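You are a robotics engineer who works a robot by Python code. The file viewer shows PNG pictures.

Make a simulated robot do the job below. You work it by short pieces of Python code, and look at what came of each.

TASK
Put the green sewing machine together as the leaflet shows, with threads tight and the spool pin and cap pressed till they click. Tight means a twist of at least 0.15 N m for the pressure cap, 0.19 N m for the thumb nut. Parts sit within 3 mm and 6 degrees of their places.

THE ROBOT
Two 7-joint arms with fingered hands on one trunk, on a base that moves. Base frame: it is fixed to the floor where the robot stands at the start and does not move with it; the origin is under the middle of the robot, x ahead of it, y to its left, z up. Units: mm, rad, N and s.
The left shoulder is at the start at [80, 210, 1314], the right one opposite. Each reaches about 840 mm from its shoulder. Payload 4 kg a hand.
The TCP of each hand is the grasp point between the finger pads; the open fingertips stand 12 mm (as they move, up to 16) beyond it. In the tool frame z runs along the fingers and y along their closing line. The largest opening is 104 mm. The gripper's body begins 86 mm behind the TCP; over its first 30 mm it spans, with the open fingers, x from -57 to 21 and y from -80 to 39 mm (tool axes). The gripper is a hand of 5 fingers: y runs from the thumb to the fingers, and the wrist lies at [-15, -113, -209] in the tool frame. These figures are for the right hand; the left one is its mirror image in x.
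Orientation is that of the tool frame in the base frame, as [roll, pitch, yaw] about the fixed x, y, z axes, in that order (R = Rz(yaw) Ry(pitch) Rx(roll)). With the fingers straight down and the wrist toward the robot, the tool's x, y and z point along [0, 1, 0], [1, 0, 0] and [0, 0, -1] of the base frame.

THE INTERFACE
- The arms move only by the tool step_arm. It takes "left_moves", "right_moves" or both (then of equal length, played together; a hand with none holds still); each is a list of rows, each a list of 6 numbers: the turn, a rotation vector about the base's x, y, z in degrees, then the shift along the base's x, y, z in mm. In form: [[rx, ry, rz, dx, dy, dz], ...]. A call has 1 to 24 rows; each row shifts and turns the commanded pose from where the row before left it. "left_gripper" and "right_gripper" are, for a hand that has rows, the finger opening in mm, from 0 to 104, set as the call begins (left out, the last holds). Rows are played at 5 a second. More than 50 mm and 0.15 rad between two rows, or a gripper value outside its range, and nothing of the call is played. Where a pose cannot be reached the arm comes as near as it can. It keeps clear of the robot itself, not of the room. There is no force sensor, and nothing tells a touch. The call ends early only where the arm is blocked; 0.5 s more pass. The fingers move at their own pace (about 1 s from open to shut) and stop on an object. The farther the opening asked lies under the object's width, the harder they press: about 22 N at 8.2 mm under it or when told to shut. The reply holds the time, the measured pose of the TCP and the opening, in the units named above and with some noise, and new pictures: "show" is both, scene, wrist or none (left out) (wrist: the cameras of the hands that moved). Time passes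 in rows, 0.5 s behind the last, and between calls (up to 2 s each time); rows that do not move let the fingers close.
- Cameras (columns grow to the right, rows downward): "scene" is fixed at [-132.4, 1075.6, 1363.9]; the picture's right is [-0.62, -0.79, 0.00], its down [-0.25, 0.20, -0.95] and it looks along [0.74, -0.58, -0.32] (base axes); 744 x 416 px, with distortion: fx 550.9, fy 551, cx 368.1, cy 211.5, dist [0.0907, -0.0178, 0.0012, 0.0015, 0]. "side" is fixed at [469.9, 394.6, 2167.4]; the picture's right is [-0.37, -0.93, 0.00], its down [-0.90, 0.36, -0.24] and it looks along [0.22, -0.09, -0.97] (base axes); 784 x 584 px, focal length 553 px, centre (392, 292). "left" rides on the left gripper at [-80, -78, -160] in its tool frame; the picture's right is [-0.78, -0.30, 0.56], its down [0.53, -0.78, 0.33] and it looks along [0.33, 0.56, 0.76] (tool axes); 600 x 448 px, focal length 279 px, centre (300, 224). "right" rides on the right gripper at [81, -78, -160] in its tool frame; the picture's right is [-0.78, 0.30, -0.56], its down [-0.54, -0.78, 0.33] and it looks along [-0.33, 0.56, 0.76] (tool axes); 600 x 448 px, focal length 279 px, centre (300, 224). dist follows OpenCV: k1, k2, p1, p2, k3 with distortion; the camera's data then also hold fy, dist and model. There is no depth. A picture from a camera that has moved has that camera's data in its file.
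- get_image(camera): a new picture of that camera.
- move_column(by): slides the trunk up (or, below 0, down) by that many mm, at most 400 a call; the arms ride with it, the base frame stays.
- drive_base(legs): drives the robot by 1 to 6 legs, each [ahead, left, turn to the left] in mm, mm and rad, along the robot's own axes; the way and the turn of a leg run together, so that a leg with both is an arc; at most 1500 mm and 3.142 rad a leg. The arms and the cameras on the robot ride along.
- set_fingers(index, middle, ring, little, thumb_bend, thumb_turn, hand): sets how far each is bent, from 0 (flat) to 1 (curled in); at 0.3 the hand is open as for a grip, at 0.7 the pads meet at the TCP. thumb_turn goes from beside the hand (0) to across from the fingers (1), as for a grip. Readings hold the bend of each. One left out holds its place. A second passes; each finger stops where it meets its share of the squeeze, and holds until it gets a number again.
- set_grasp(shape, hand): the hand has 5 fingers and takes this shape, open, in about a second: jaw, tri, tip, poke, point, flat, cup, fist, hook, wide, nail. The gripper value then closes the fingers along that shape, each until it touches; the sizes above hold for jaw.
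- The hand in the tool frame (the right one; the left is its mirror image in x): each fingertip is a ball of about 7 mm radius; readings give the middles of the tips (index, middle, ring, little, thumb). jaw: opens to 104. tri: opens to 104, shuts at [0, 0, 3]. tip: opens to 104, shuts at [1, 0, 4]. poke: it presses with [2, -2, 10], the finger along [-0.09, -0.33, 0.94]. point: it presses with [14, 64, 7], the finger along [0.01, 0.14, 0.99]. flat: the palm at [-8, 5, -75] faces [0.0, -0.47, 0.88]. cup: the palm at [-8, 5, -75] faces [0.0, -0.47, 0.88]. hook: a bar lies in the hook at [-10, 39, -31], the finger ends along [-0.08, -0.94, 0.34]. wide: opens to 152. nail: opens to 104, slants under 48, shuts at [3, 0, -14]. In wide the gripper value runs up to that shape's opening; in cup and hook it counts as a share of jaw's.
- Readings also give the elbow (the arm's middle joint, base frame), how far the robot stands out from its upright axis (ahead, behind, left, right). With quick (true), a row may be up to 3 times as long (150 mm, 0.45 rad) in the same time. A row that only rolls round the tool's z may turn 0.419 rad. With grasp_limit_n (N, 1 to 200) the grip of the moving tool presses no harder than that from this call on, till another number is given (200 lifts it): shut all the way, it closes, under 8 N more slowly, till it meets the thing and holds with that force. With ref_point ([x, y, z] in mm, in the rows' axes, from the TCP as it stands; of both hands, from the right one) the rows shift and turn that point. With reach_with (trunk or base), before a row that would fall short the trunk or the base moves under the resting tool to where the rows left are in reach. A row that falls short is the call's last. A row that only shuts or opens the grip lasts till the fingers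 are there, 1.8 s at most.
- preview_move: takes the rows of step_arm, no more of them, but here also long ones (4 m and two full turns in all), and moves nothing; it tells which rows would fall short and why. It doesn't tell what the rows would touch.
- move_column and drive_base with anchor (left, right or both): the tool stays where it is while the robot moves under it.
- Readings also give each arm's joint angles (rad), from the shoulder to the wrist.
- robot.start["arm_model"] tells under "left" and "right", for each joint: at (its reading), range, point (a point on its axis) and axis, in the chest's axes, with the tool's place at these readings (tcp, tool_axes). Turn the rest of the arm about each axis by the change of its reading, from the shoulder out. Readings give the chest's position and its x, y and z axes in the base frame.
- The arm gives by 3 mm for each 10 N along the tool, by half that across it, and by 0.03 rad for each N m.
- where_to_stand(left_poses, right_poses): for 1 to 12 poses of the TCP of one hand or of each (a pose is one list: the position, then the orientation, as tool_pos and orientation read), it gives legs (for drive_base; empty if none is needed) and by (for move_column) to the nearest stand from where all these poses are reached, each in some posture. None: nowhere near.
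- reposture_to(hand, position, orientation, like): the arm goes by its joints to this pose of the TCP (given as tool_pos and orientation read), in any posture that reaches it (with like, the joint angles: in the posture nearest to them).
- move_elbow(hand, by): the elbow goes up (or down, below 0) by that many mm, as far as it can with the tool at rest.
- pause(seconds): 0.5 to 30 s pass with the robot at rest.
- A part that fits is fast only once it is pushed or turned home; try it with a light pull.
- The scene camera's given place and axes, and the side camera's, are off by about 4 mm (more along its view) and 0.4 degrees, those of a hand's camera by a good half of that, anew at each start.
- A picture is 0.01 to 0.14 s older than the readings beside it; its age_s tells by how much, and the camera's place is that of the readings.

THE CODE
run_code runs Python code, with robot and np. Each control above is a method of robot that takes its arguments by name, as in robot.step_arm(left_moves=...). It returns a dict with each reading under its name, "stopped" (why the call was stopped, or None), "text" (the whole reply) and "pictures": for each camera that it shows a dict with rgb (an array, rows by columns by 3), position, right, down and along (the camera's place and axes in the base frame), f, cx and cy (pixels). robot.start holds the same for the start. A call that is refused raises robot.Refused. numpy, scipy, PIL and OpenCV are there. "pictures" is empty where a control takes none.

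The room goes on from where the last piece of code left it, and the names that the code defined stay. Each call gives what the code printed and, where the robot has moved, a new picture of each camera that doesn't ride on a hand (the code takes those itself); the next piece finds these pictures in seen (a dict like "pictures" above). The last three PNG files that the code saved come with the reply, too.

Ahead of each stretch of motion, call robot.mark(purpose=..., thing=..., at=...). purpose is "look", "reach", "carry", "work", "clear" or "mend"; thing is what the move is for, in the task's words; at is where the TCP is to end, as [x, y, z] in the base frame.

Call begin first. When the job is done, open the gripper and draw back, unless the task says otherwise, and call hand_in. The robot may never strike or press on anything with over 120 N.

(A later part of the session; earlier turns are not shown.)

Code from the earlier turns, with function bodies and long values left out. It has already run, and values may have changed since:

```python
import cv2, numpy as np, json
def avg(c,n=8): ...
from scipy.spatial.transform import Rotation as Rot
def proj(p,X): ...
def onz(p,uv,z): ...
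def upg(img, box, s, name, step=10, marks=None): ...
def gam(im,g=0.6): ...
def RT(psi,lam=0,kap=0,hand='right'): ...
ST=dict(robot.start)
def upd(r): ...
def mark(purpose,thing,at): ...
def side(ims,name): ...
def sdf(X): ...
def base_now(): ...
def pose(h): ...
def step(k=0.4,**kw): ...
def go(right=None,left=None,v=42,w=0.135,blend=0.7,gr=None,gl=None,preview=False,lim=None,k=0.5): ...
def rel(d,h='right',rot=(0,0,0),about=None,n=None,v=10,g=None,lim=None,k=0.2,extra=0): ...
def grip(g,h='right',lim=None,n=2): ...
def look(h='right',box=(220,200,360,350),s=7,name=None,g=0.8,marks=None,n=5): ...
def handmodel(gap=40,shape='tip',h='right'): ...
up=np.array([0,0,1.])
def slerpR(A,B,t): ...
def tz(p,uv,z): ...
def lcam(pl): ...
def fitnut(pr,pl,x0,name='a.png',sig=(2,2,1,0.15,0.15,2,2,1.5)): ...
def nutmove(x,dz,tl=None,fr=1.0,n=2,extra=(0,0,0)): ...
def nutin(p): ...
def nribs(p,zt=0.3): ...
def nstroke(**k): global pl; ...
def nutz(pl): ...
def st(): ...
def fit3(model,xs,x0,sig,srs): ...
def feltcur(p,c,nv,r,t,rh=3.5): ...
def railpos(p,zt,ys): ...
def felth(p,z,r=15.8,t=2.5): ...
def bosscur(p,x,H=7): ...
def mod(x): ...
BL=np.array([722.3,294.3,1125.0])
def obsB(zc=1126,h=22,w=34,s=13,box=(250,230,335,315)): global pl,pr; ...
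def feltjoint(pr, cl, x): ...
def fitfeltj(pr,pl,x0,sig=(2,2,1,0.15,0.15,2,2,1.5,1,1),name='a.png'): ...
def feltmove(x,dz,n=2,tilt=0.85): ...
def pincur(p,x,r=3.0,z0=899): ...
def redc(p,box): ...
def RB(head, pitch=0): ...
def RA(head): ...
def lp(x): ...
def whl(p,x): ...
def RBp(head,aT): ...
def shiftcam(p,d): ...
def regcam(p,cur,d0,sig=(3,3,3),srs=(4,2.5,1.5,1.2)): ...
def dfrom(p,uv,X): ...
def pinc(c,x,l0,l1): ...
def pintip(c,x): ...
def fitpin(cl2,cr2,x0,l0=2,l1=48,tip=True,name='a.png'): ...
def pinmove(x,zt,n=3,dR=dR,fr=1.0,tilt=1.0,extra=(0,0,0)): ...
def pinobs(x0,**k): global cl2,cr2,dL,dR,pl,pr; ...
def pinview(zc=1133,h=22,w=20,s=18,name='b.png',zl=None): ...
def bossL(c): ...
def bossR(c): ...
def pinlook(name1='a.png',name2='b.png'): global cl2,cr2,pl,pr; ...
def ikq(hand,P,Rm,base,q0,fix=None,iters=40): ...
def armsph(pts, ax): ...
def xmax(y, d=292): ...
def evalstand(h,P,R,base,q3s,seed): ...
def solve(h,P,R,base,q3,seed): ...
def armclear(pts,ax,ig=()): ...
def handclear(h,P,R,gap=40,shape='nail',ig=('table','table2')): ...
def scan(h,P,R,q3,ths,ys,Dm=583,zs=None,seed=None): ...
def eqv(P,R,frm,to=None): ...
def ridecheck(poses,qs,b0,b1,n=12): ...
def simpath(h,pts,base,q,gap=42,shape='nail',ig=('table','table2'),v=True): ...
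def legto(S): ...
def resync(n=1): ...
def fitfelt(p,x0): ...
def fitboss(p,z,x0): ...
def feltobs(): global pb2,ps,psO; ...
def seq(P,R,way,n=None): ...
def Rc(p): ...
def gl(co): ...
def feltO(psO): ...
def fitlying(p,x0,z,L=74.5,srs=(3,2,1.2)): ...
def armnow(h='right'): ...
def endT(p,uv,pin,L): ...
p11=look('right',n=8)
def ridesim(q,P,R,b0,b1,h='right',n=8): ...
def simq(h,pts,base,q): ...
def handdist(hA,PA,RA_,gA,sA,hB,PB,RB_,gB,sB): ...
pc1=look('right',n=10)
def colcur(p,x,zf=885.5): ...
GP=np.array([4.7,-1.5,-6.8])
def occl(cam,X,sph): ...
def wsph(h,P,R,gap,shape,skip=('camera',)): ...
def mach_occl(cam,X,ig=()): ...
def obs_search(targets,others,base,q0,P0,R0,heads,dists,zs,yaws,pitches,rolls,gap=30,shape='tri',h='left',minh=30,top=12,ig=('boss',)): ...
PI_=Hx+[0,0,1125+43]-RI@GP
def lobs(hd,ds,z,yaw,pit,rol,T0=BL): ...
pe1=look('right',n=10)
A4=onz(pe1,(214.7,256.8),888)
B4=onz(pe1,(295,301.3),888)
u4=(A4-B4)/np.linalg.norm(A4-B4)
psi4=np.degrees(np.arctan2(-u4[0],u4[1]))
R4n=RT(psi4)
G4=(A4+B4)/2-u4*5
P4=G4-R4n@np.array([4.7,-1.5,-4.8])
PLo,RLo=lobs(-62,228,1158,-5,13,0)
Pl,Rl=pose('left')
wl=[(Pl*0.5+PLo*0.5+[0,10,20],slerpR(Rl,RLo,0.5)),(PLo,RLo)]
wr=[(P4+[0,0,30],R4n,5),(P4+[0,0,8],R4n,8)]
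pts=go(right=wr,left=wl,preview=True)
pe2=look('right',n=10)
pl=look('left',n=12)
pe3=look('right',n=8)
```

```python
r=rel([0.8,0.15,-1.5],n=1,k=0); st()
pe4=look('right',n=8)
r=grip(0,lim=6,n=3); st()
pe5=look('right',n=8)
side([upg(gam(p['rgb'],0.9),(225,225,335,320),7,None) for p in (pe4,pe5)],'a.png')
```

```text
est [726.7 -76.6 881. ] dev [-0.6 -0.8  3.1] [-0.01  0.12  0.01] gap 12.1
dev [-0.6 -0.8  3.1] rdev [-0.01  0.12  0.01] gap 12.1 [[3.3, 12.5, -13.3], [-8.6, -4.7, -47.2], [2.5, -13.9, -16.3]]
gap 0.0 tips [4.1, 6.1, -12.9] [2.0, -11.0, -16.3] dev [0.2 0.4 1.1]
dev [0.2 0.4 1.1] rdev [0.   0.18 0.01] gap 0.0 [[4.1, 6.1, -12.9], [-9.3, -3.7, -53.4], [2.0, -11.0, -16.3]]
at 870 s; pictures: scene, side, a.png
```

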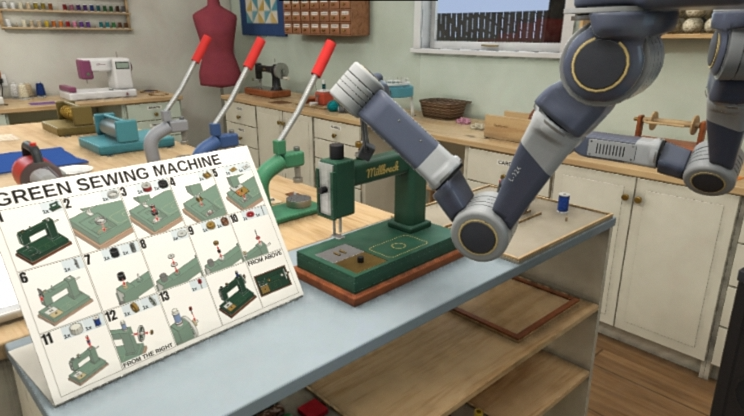

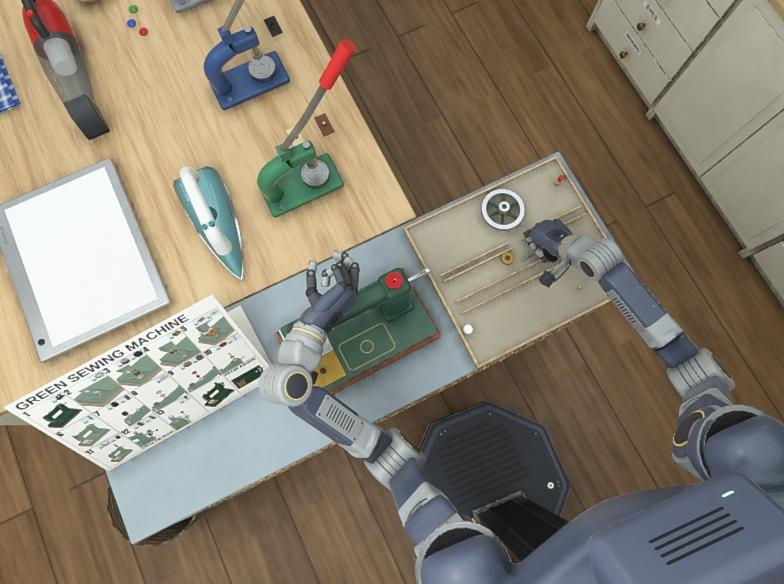

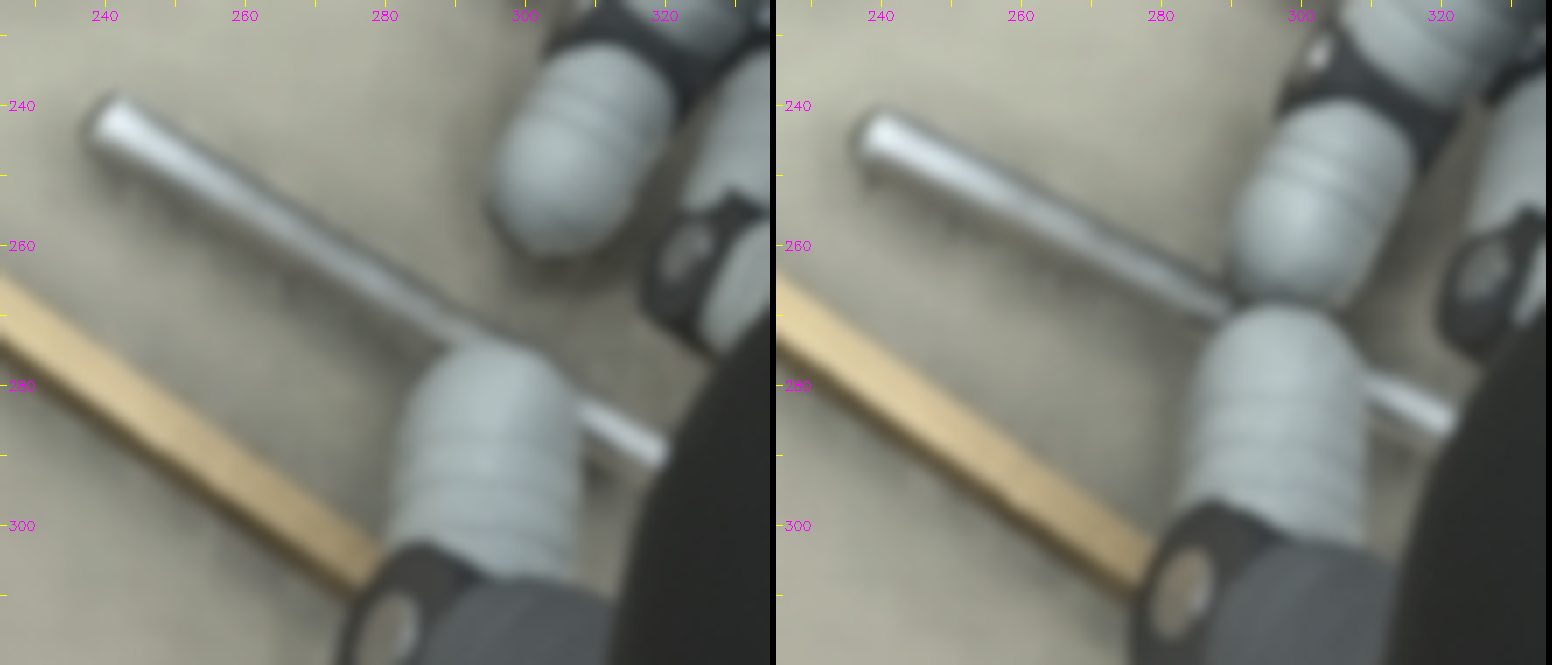

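```python
r=step(k=0,right_moves=[[0]*6,[0]*6,[0,0,0,0.5,0.1,-1.2],[0]*6],right_gripper=8); st()
pe6=look('right',n=8)
side([upg(gam(p['rgb'],0.9),(225,225,335,320),7,None) for p in (pe5,pe6)],'a.png')
```

```text
dev [ 1.5 -0.2  3.1] rdev [-0.05  0.17  0.05] gap 9.4 [[4.6, 8.9, -13.5], [-9.3, -3.7, -53.4], [1.8, -14.7, -15.9]]
at 872 s; pictures: scene, side, a.png
```

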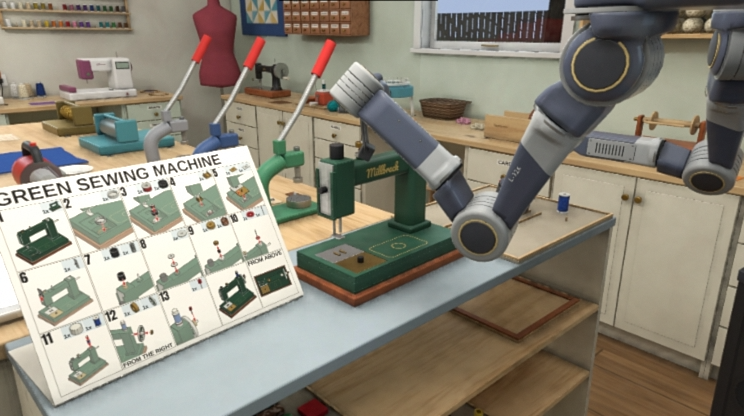

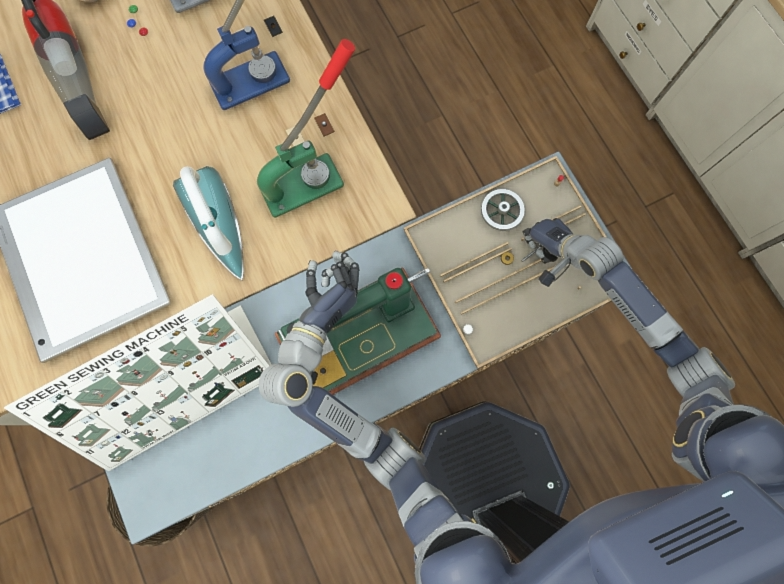

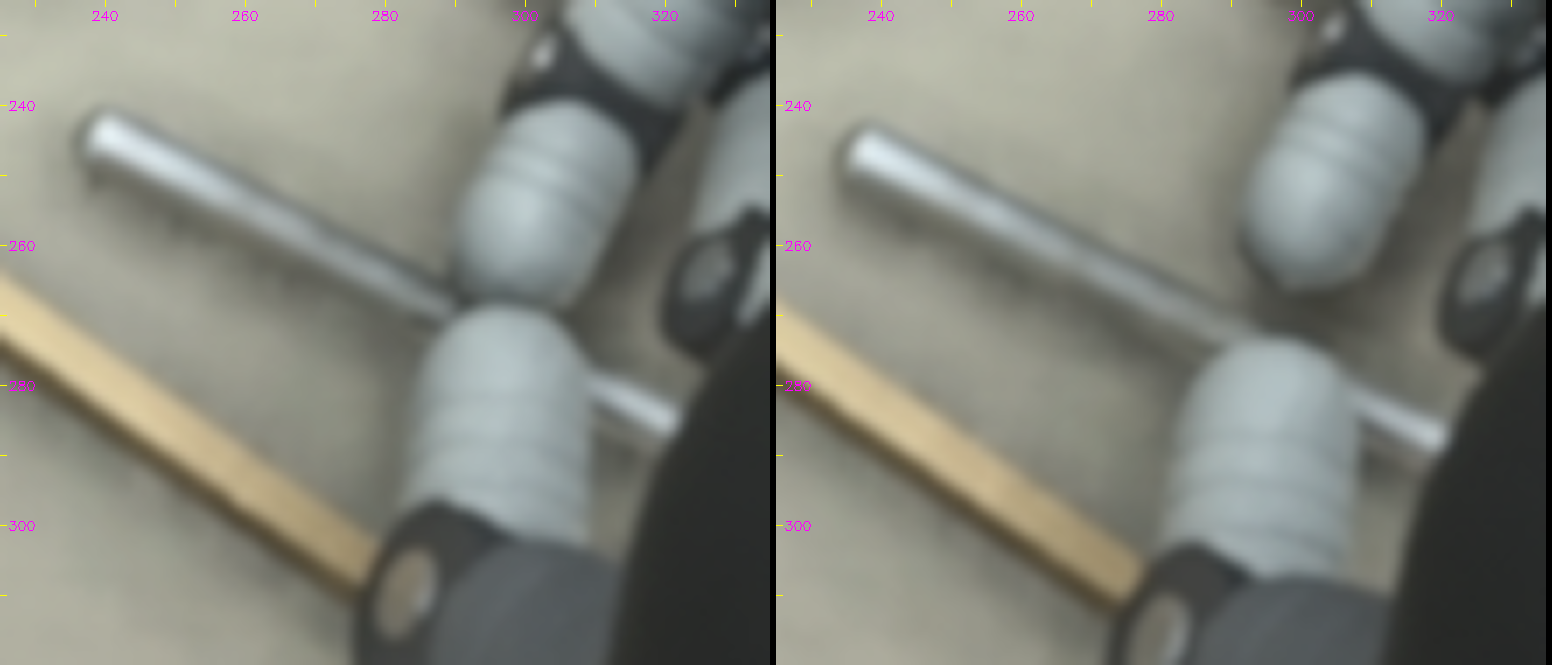

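```python
y_=R4n[:,1]
rows=[[0,0,0,0,0,2.8]]+[list(np.r_[0,0,0,y_*2.5])]*4
r=step(k=0,right_moves=[[float(v) for v in x] for x in rows]); st()
pe7=look('right',n=8)
side([upg(gam(p['rgb'],0.9),(225,215,335,320),7,None) for p in (pe6,pe7)],'a.png')
```

```text
dev [-0.5 -1.8  1.6] rdev [ 0.02  0.08 -0.07] gap 10.5 [[4.2, 8.0, -15.1], [-9.3, -3.6, -47.9], [2.2, -15.0, -15.6]]
at 874 s; pictures: scene, side, a.png
```

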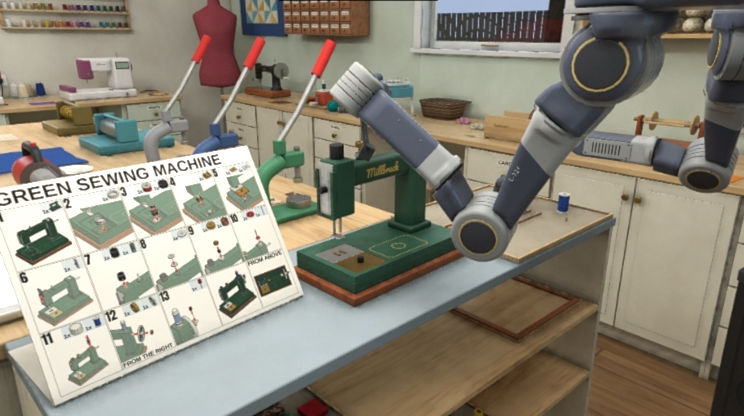

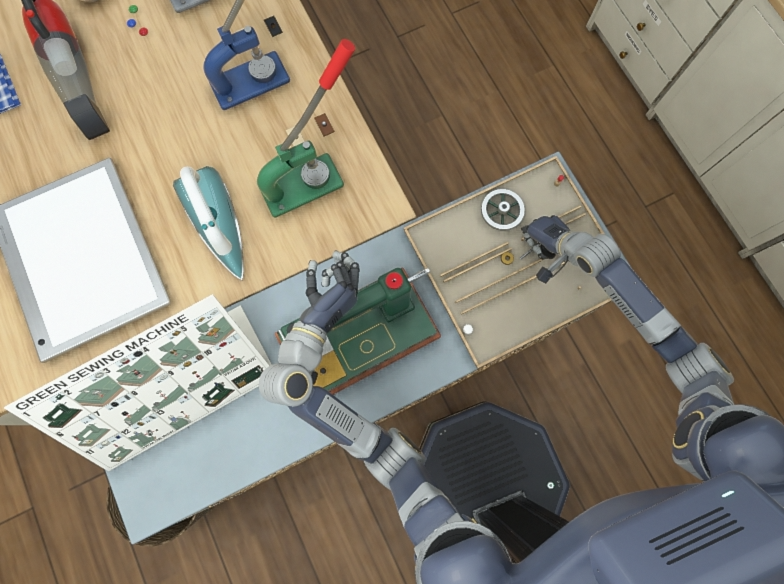

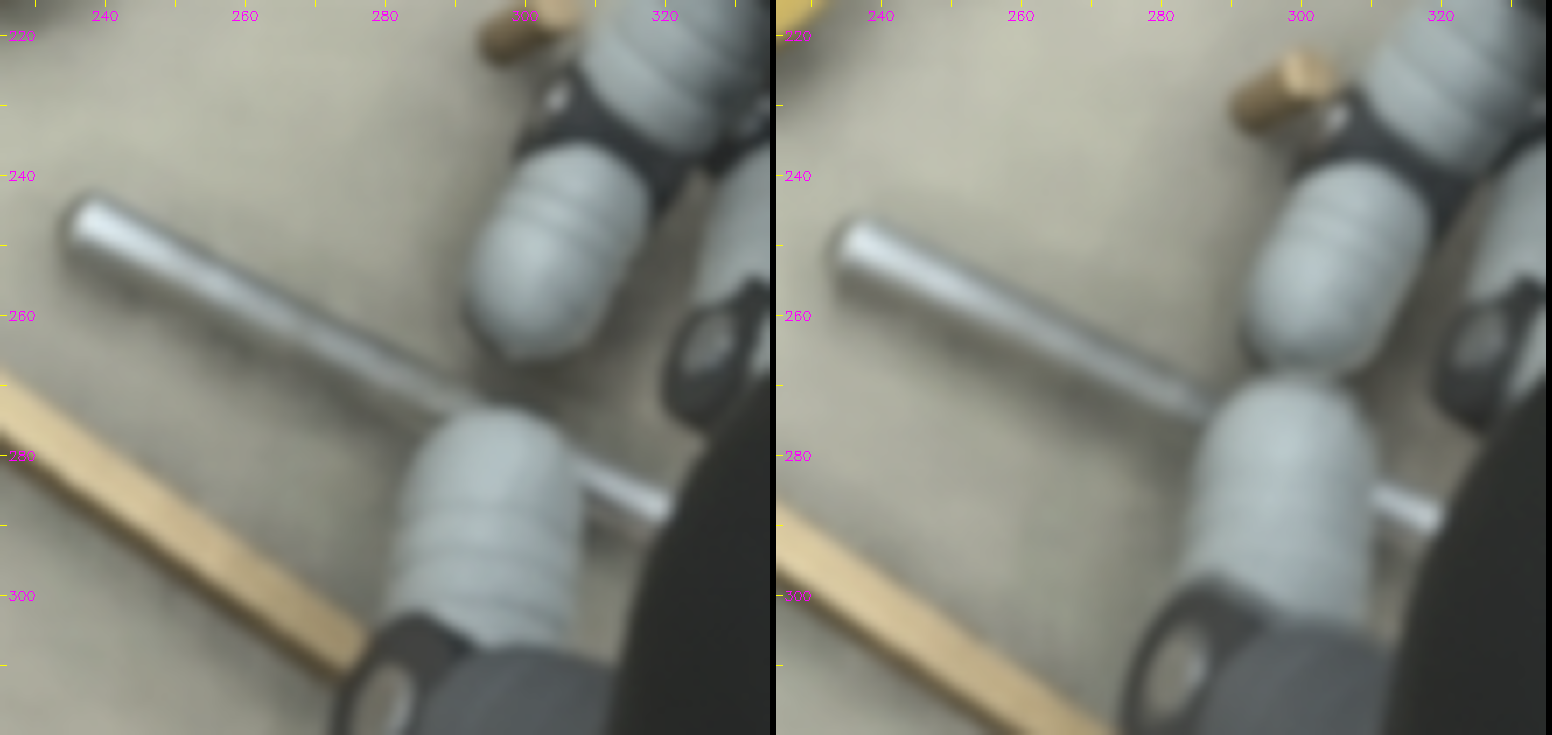

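```python
st(); pe8=look('right',n=8); upg(gam(pe8['rgb'],0.7),(215,190,375,330),6,'a.png')
# holder from the earlier view
for zt in (895,897,899,901):
    T=onz(pe1,(313.2,262),zt); print(zt,T.round(1),proj(pe1,np.r_[T[:2],885])[0].round(1))
upg(gam(pe1['rgb'],0.9),(290,245,330,285),16,'b.png')
P_,R_=pose('right'); print(((np.array([765,-100,897])-P_)@R_).round(1))
hm=handmodel(8,'nail'); o=hm['others']; print(o[np.argsort(-(o[:,2]+o[:,3]))[:8]].round(1))
pc_=avg('scene',16); ps=avg('side',16); side([upg(ps['rgb'],(510,210,580,280),10,None)],'c.png')
```

```text
dev [-0.2 -1.5  1.2] rdev [-0.03  0.06  0.  ] gap 10.5 [[4.2, 8.0, -15.1], [-9.3, -3.6, -47.9], [2.2, -15.0, -15.6]]
895 [767.4 -99.  895. ] [306.8 264.5]
897 [766.  -98.1 897. ] [305.5 265. ]
899 [764.7 -97.2 899. ] [304.1 265.5]
901 [763.3 -96.3 901. ] [302.8 266. ]
[-30.5  22.4 -14.4]
[[ -4.8  29.9 -24.7  11.5]
 [ -4.8  29.9 -24.7  11.5]
 [ -5.1  21.9 -25.7  10.8]
 [-23.8  25.9 -27.7  11.5]
 [-23.8  25.9 -27.7  11.5]
 [ -5.5  13.9 -26.7  10.2]
 [ -5.8   5.9 -27.7   9.5]
 [ -5.8   5.9 -27.7   9.5]]
at 874 s; pictures: a.png, b.png, c.png
```

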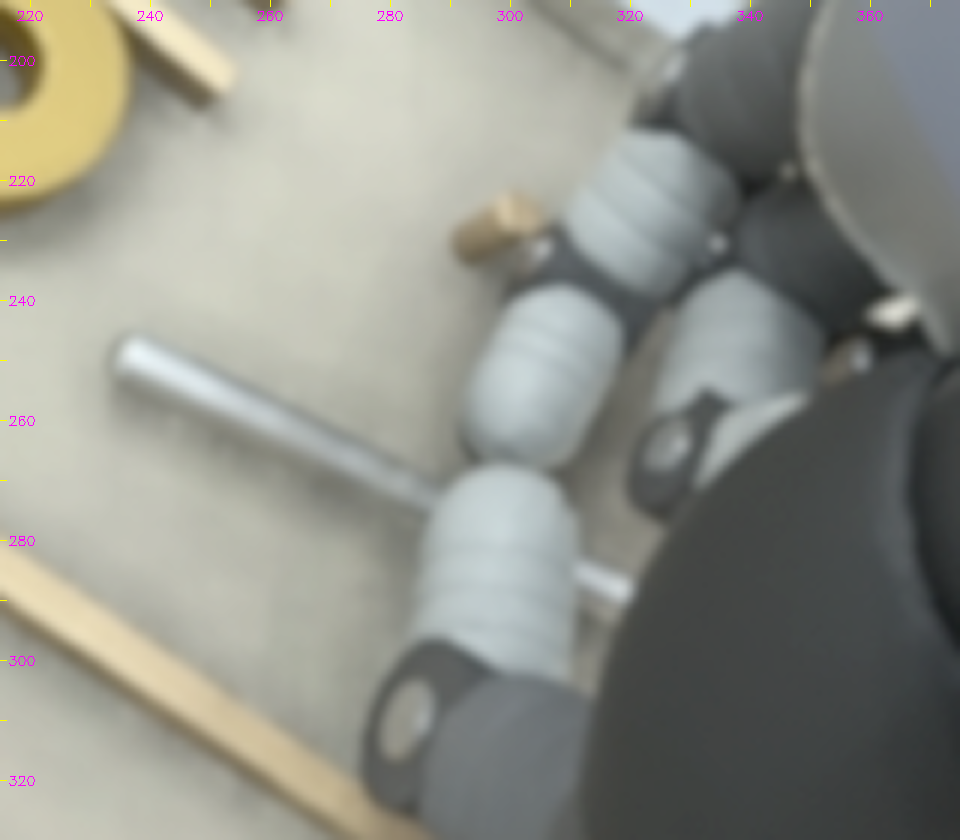

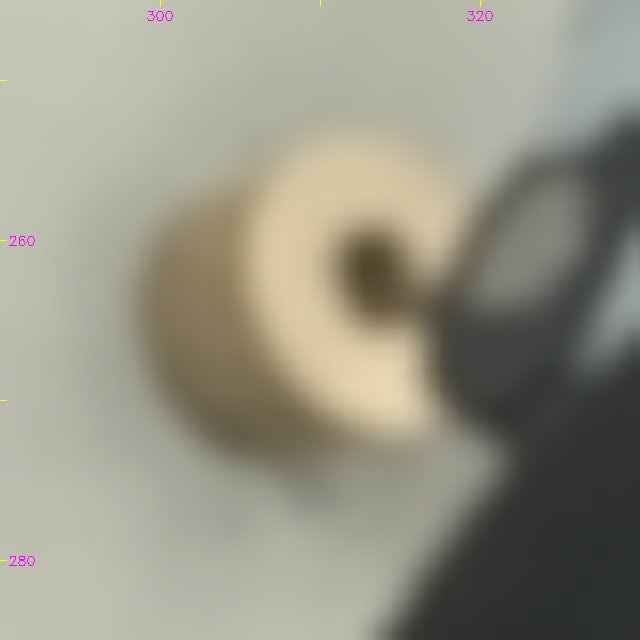

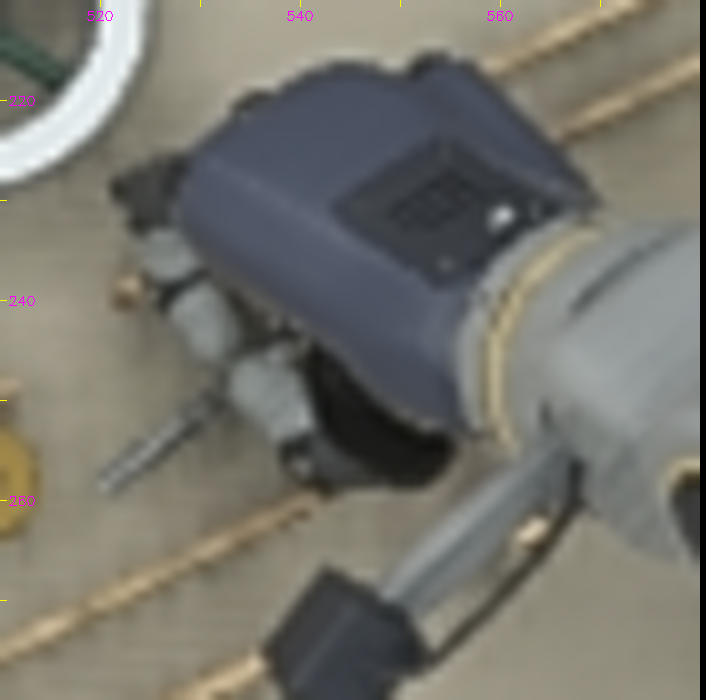

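```python
r=step(k=0.5,right_moves=[[0,0,0,0,0,4],[0,0,0,0,0,5],[0]*6],right_gripper=13); st()
pe9=look('right',n=10); upg(gam(pe9['rgb'],0.8),(215,200,345,330),7,'a.png')
```

```text
dev [-0.7 -0.7 -0.1] rdev [ 0.01  0.04 -0.  ] gap 12.9 [[2.6, 13.4, -12.9], [-8.6, -4.4, -47.5], [1.8, -14.6, -14.2]]
at 875 s; pictures: scene, side, a.png
```

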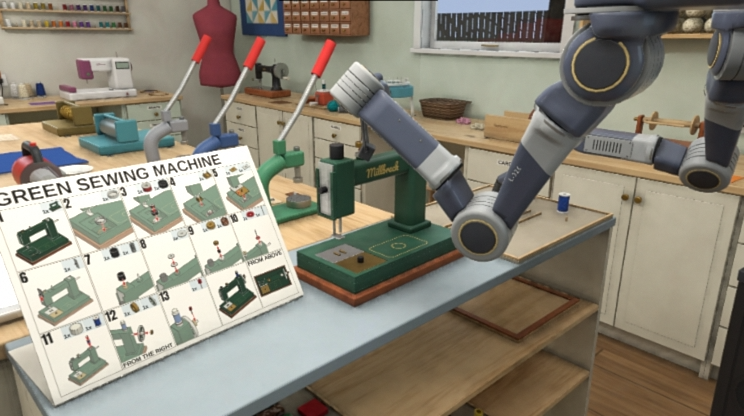

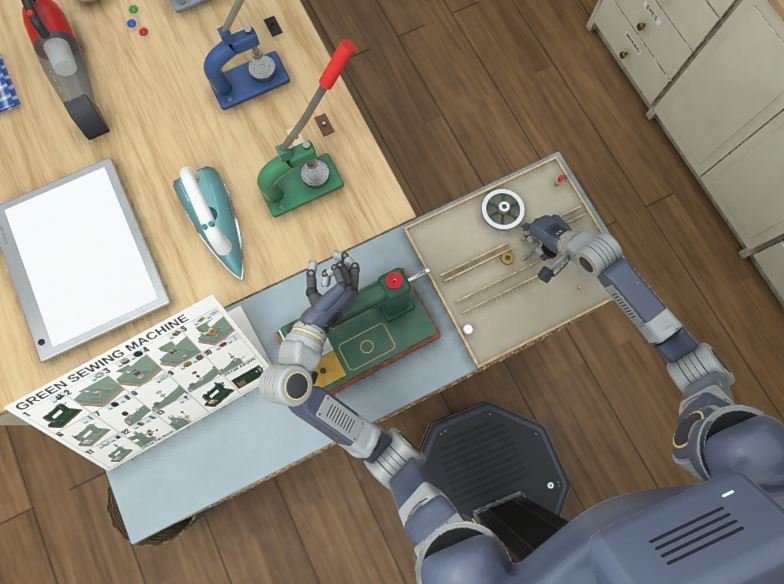

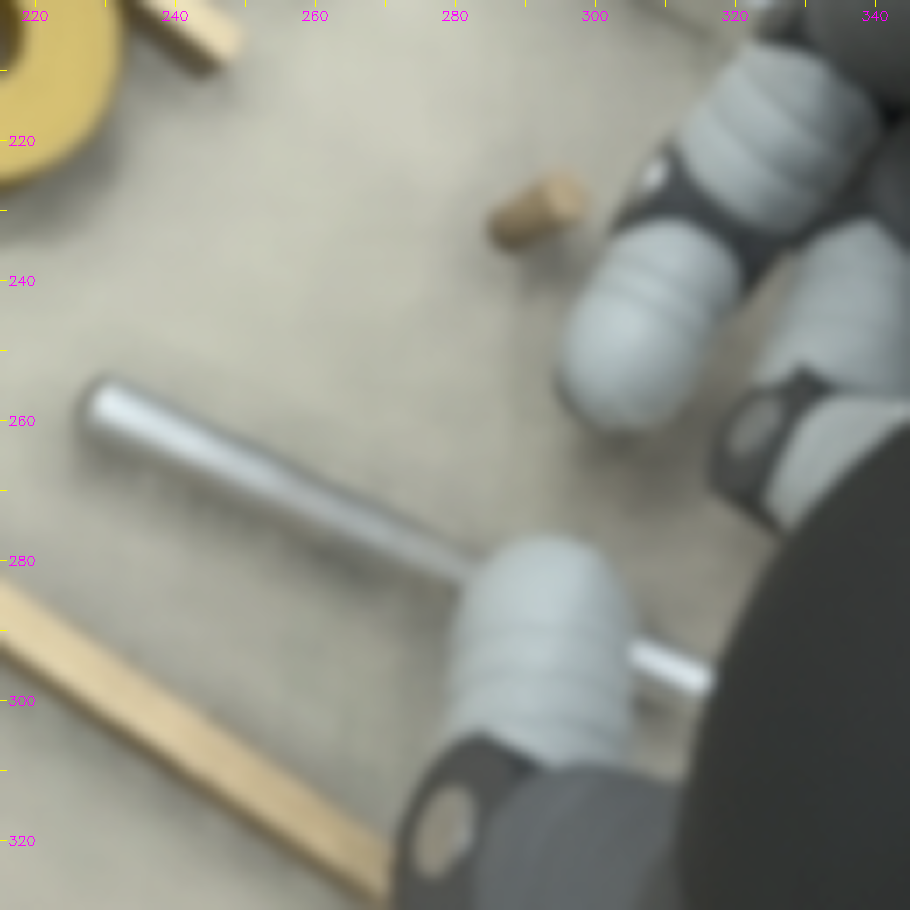

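```python
A5=onz(pe9,(227.5,256.2),888); B5=onz(pe9,(316,297.3),888); u5=(A5-B5)/np.linalg.norm(A5-B5); psi5=np.degrees(np.arctan2(-u5[0],u5[1])); R5=RT(psi5); C5=A5-u5*37.7; print(A5,C5,psi5)
for uv,z in [((220,289),889),((270,321.5),889),((294.5,228.5),896)]: print(((onz(pe9,uv,z)-C5)@R5).round(1))
print(((np.array([767.4,-99,895])-C5)@R5).round(1))
P_,R_=pose('right'); print(((C5-P_)@R_).round(1))
```

```text
[716.133 -31.199 888.   ] [726.956 -67.313 888.   ] 16.683458007304477
[ 34.7 -20.5  -1. ]
[ -2.2 -27.3  -1. ]
[ 2.4 37.  -8. ]
[-42.   29.6  -7. ]
[ 9.6 -7.6  3.5]
at 875 s; pictures: none, as the robot has not moved
```

```python
R5=RT(12.5); G5=C5-u5*7; G5[2]=885; P5=G5-R5@np.array([4.7,-0.8,-4.8]); print(P5)
mark('mend','spool pin',P5)
r=go(right=[(P5+[0,0,10],R5,5),(P5+[0,0,1.5],R5,4)],gr=10,k=0); st()
pf1=look('right',n=8); upg(gam(pf1['rgb'],0.8),(215,200,345,330),7,'a.png')
```

```text
[730.764 -78.433 880.2  ]
right n 5 at [731.8 -79.1 881.7] err [ 1.  -0.7 -0. ] [-0.1  -0.07 -0.28] gap 10.7 q [ 1.01  0.65 -1.32  1.4   0.59 -0.94  0.05] elb [ 337. -203. 1072.]
dev [ 1.  -0.7 -0.1] rdev [-0.1  -0.07 -0.27] gap 10.7 [[3.4, 12.9, -13.8], [-8.8, -3.7, -47.0], [2.2, -13.4, -15.0]]
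at 877 s; pictures: scene, side, a.png
```

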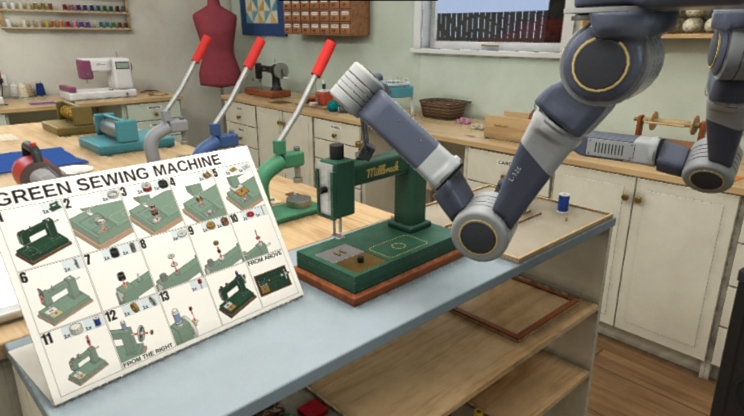

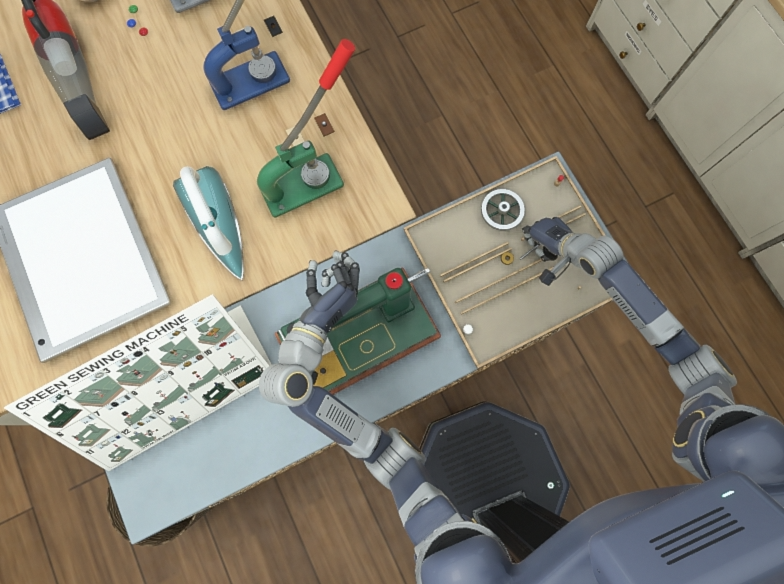

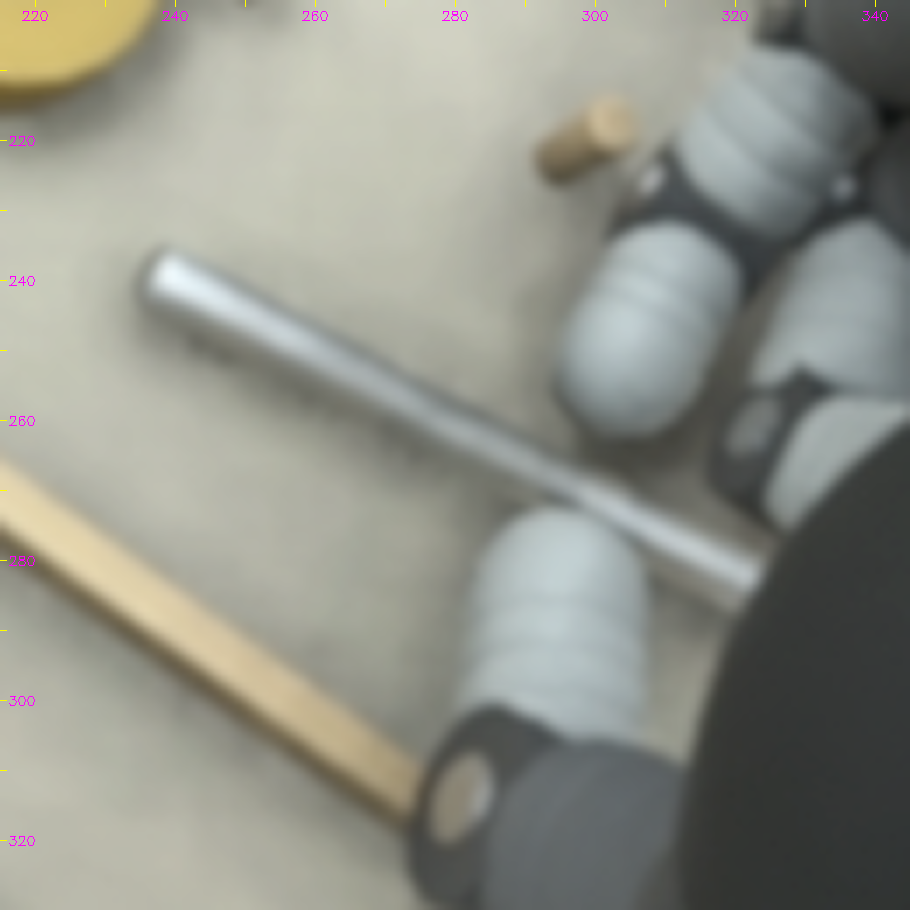

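```python
r=rel(R5[:,1]*1.3+[0,0,-3.5],n=2,k=0); st()
pf2=look('right',n=8); side([upg(gam(p['rgb'],0.9),(225,215,335,320),7,None) for p in (pf1,pf2)],'a.png')
```

```text
est [732.  -78.2 878.2] dev [ 1.1 -0.1  4.3] [-0.14  0.09 -0.32] gap 11.2
dev [ 1.1 -0.1  4.3] rdev [-0.14  0.09 -0.32] gap 11.2 [[3.4, 12.9, -13.8], [-8.8, -3.7, -47.0], [1.7, -13.9, -15.5]]
at 877 s; pictures: scene, side, a.png
```

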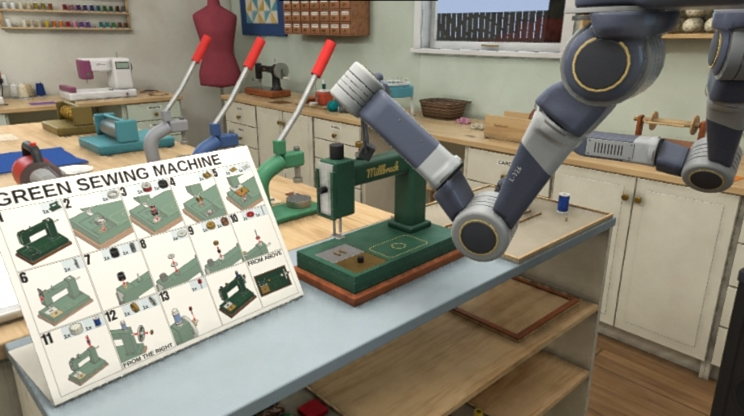

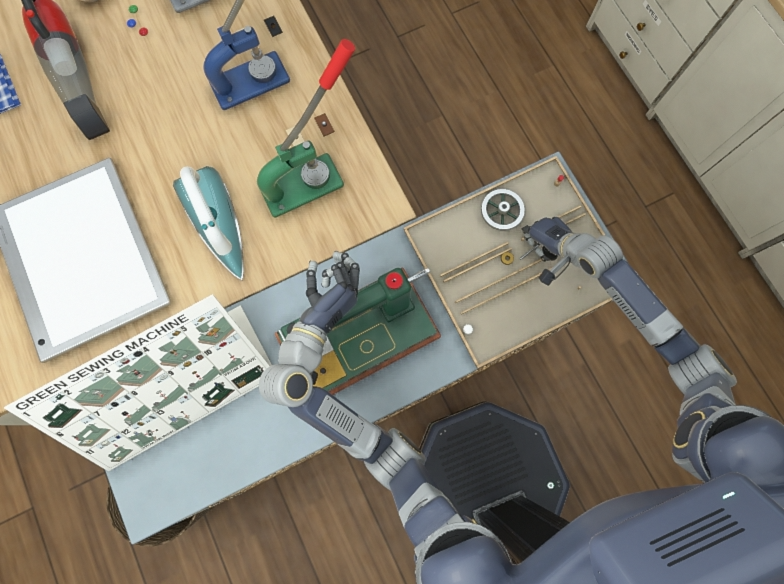

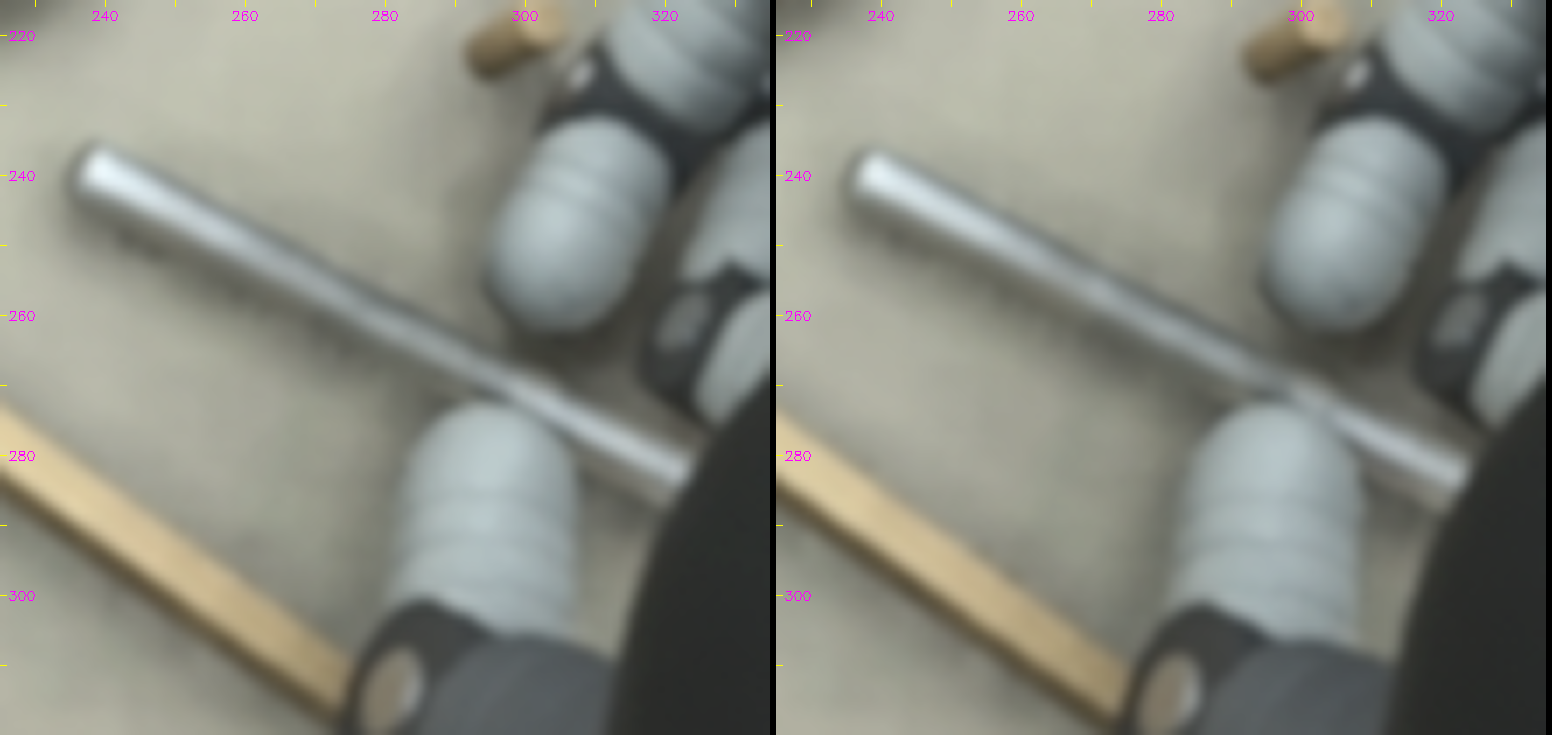

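```python
r=step(k=0,right_moves=[[0,0,0,0,0,2.0],[0]*6,[0]*6,[0]*6],right_gripper=0,grasp_limit_n=6); st()
pf3=look('right',n=8); side([upg(gam(p['rgb'],0.9),(225,215,335,320),7,None) for p in (pf3,p11)],'a.png')
```

```text
dev [ 2.  -0.9  1.7] rdev [-0.12  0.09 -0.29] gap 0.9 [[4.0, 6.2, -12.8], [-8.2, -3.8, -49.7], [1.6, -9.9, -14.9]]
at 878 s; pictures: scene, side, a.png
```

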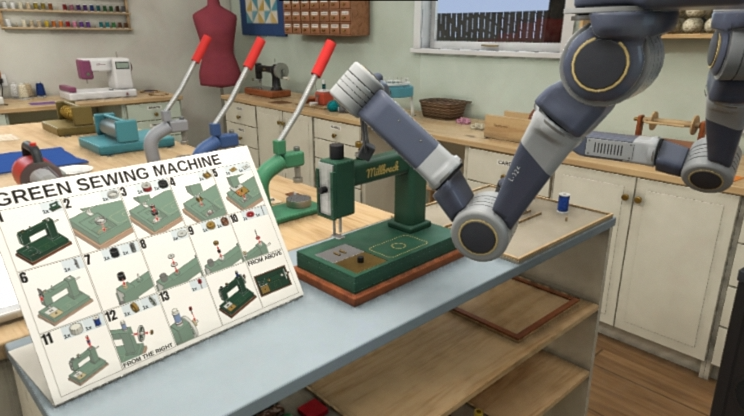

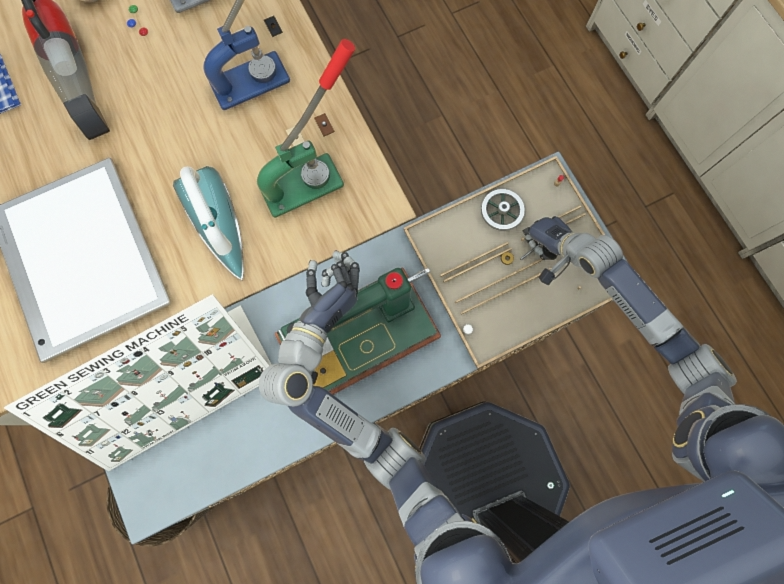

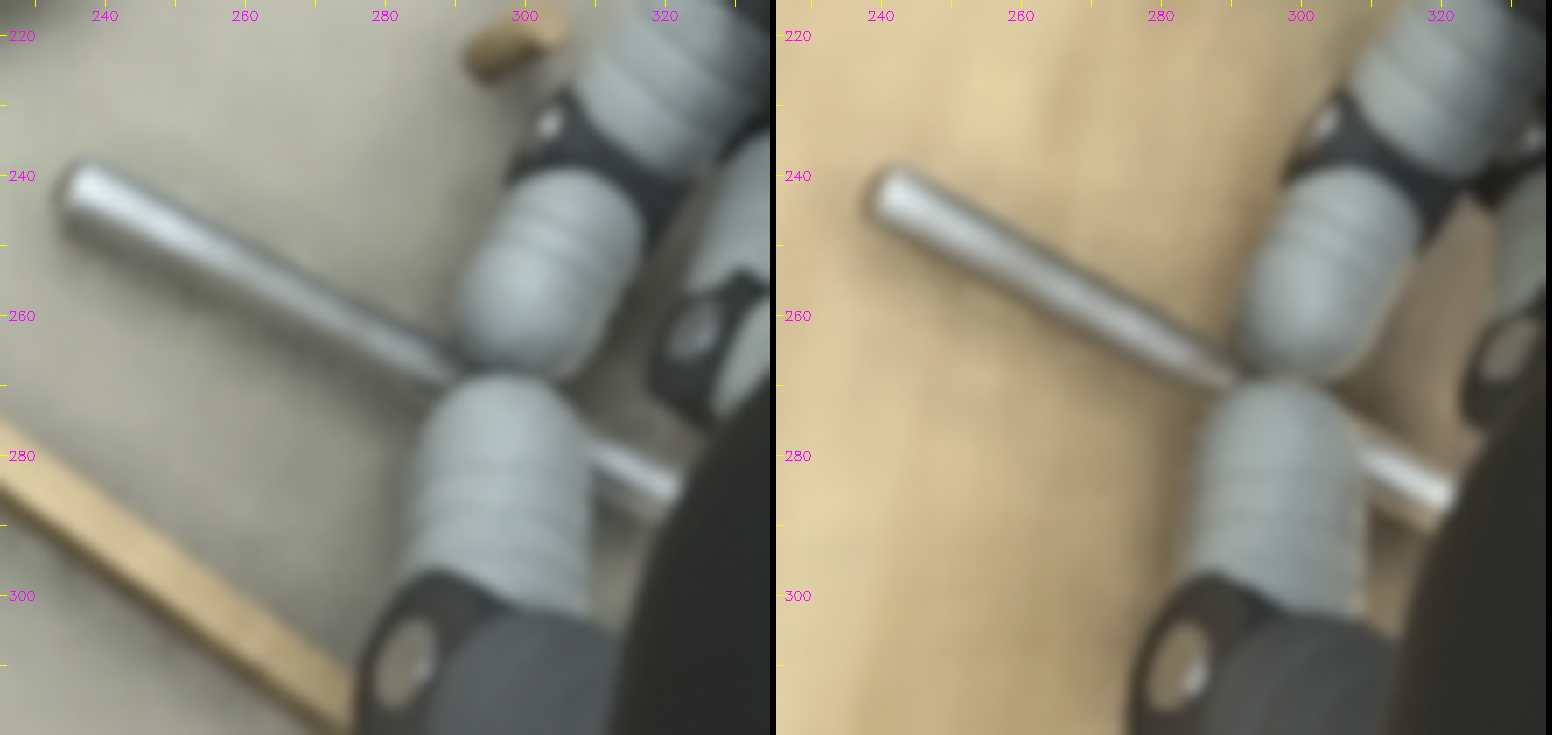

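```python
mark('mend','spool pin',PI_)
r=rel([0,0,20],n=3,k=0.7,extra=2); st()
pf4=look('right',n=8); r=upd(robot.pause(seconds=1.5)); st(); pf5=look('right',n=8)
side([upg(gam(p['rgb'],0.9),(225,225,335,305),5,None) for p in (pf4,pf5,pc1)],'a.png')
```

```text
est [732.8 -78.5 899.7] dev [ 1.1 -0.5 -0.7] [-0.09 -0.06 -0.24] gap 0.0
dev [ 0.3 -0.2 -0.2] rdev [-0.03 -0.02 -0.07] gap 0.0 [[3.7, 6.2, -13.1], [-8.7, -3.5, -59.2], [3.2, -11.3, -14.9]]
dev [ 0.3 -0.2 -0.4] rdev [-0.04 -0.02 -0.07] gap 0.0 [[3.7, 6.2, -13.1], [-7.7, -2.2, -58.7], [3.2, -11.3, -14.9]]
at 881 s; pictures: scene, side, a.png
```

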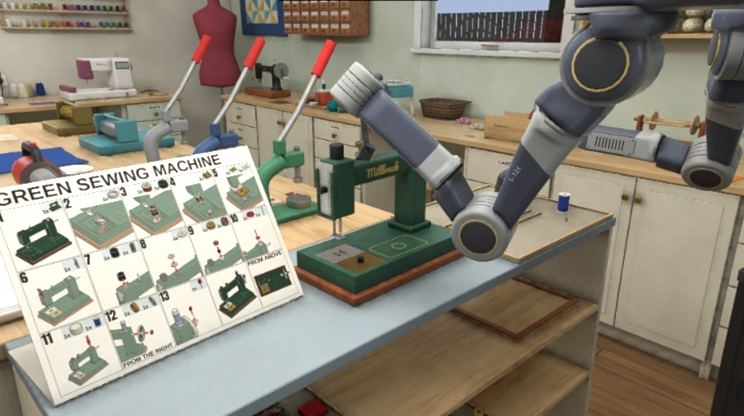

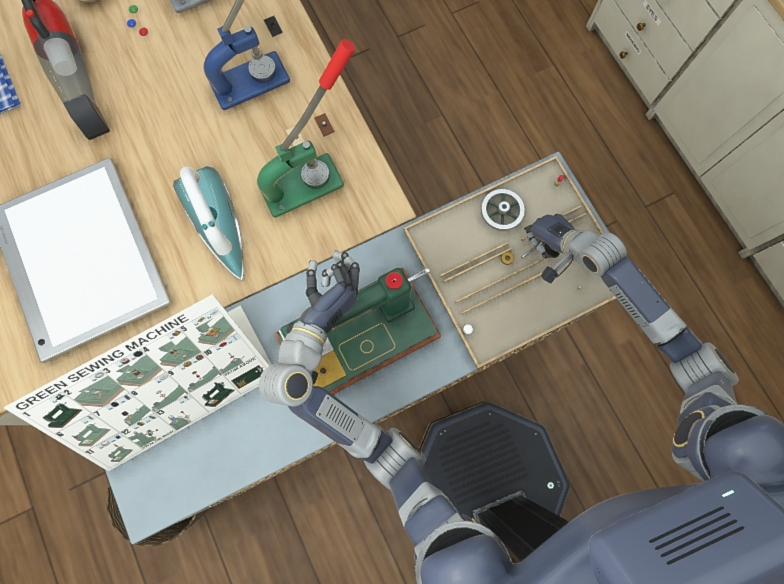

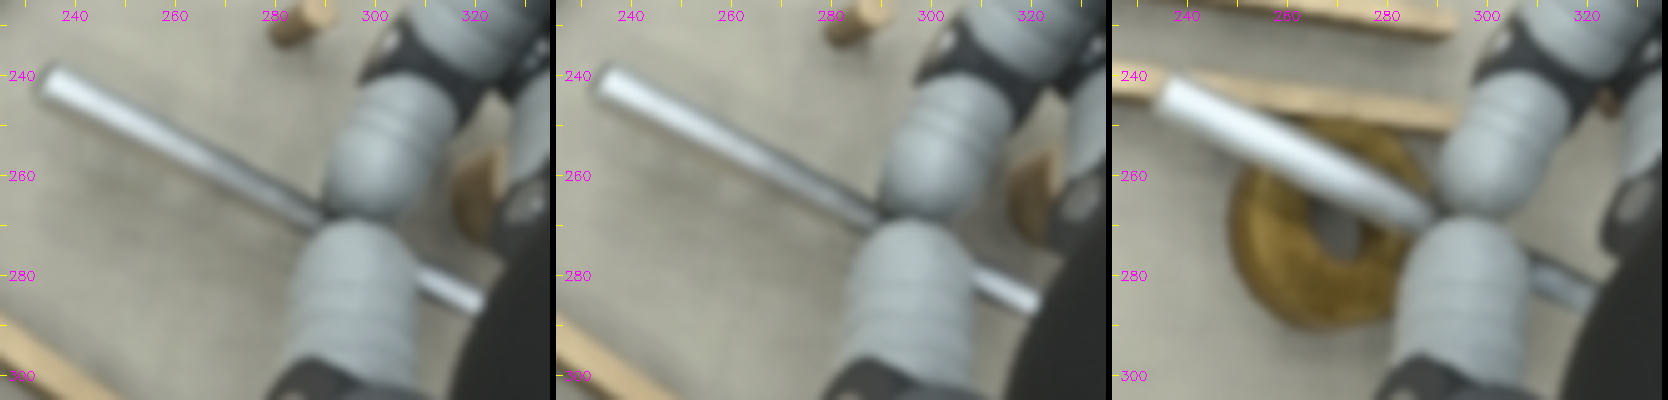

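```python
for z in (-8,-6,-4,-2): e=tz(pf5,(233.5,239.7),z); print(e,np.linalg.norm(e-GP).round(1))
print(tz(pf5,(320,285.5),-7.5),tz(pf5,(287,268),-6.8))
tipT=np.array([50,-3.2,-4.5]); axT=(tipT-GP)/np.linalg.norm(tipT-GP)
def alignto(R0,axT,n):
    a=R0@axT; w_=np.cross(a,n); s=np.linalg.norm(w_); return Rot.from_rotvec(w_/s*np.arcsin(s)).as_matrix()@R0
RI=alignto(RB(5),axT,-up); BE=np.array([723,294.5,1126.]); PH=BE+[0,0,28]-RI@tipT; print(PH)
P_,R_=pose('right')
wI=[(P_+[-5,10,70],slerpR(R_,RI,0.08),25),(np.array([700,110,1130.]),slerpR(R_,RI,0.62)),(PH+[-8,-40,18],slerpR(R_,RI,0.97)),(PH,RI,18)]
pts=go(right=wI,v=34,w=0.11,blend=1.0,preview=True); simpath('right',pts['right'],base_now(),ST['right_joint angles'],gap=3,ig=('table','holder','peg')); simq('right',pts['right'],base_now(),ST['right_joint angles'])
print(min(handdist('right',*pp,3,'nail','left',*pose('left'),30,'tri')[0] for pp in pts['right'][-6:]+[(PH-[0,0,40],RI)]))
tp=np.array([P+R@tipT for P,R in pts['right']]); print([ (k,round(float(d.min()),1)) for k,d in sdf(tp).items() if d.min()<45])
```

```text
[50.9 -4.9 -8. ] 46.3
[50.5 -3.9 -6. ] 45.9
[50.1 -3.  -4. ] 45.5
[49.7 -2.  -2. ] 45.3
[-16.6  -0.5  -7.5] [11.  -1.9 -6.8]
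[ 729.888  296.437 1203.792]
24 every row is in reach
right 
arm (92.7, 'j7', 'spool', 0) hand (42.1, 'others', 'wheel', 0) ikerr 0.0002 margin 0.48 q [ 0.26  1.05 -1.47  1.74 -0.26 -0.7  -0.23] elb [ 503. -128. 1165.]
  max step [0.07 0.06 0.04 0.08 0.07 0.05 0.03] q1max 1.05 q6 -1.07 -0.7
(34.8, 'others', 'others')
[('table', 28.9), ('pillar', 38.0), ('collar', 24.5), ('boss', 25.5)]
at 881 s; pictures: scene, side
```

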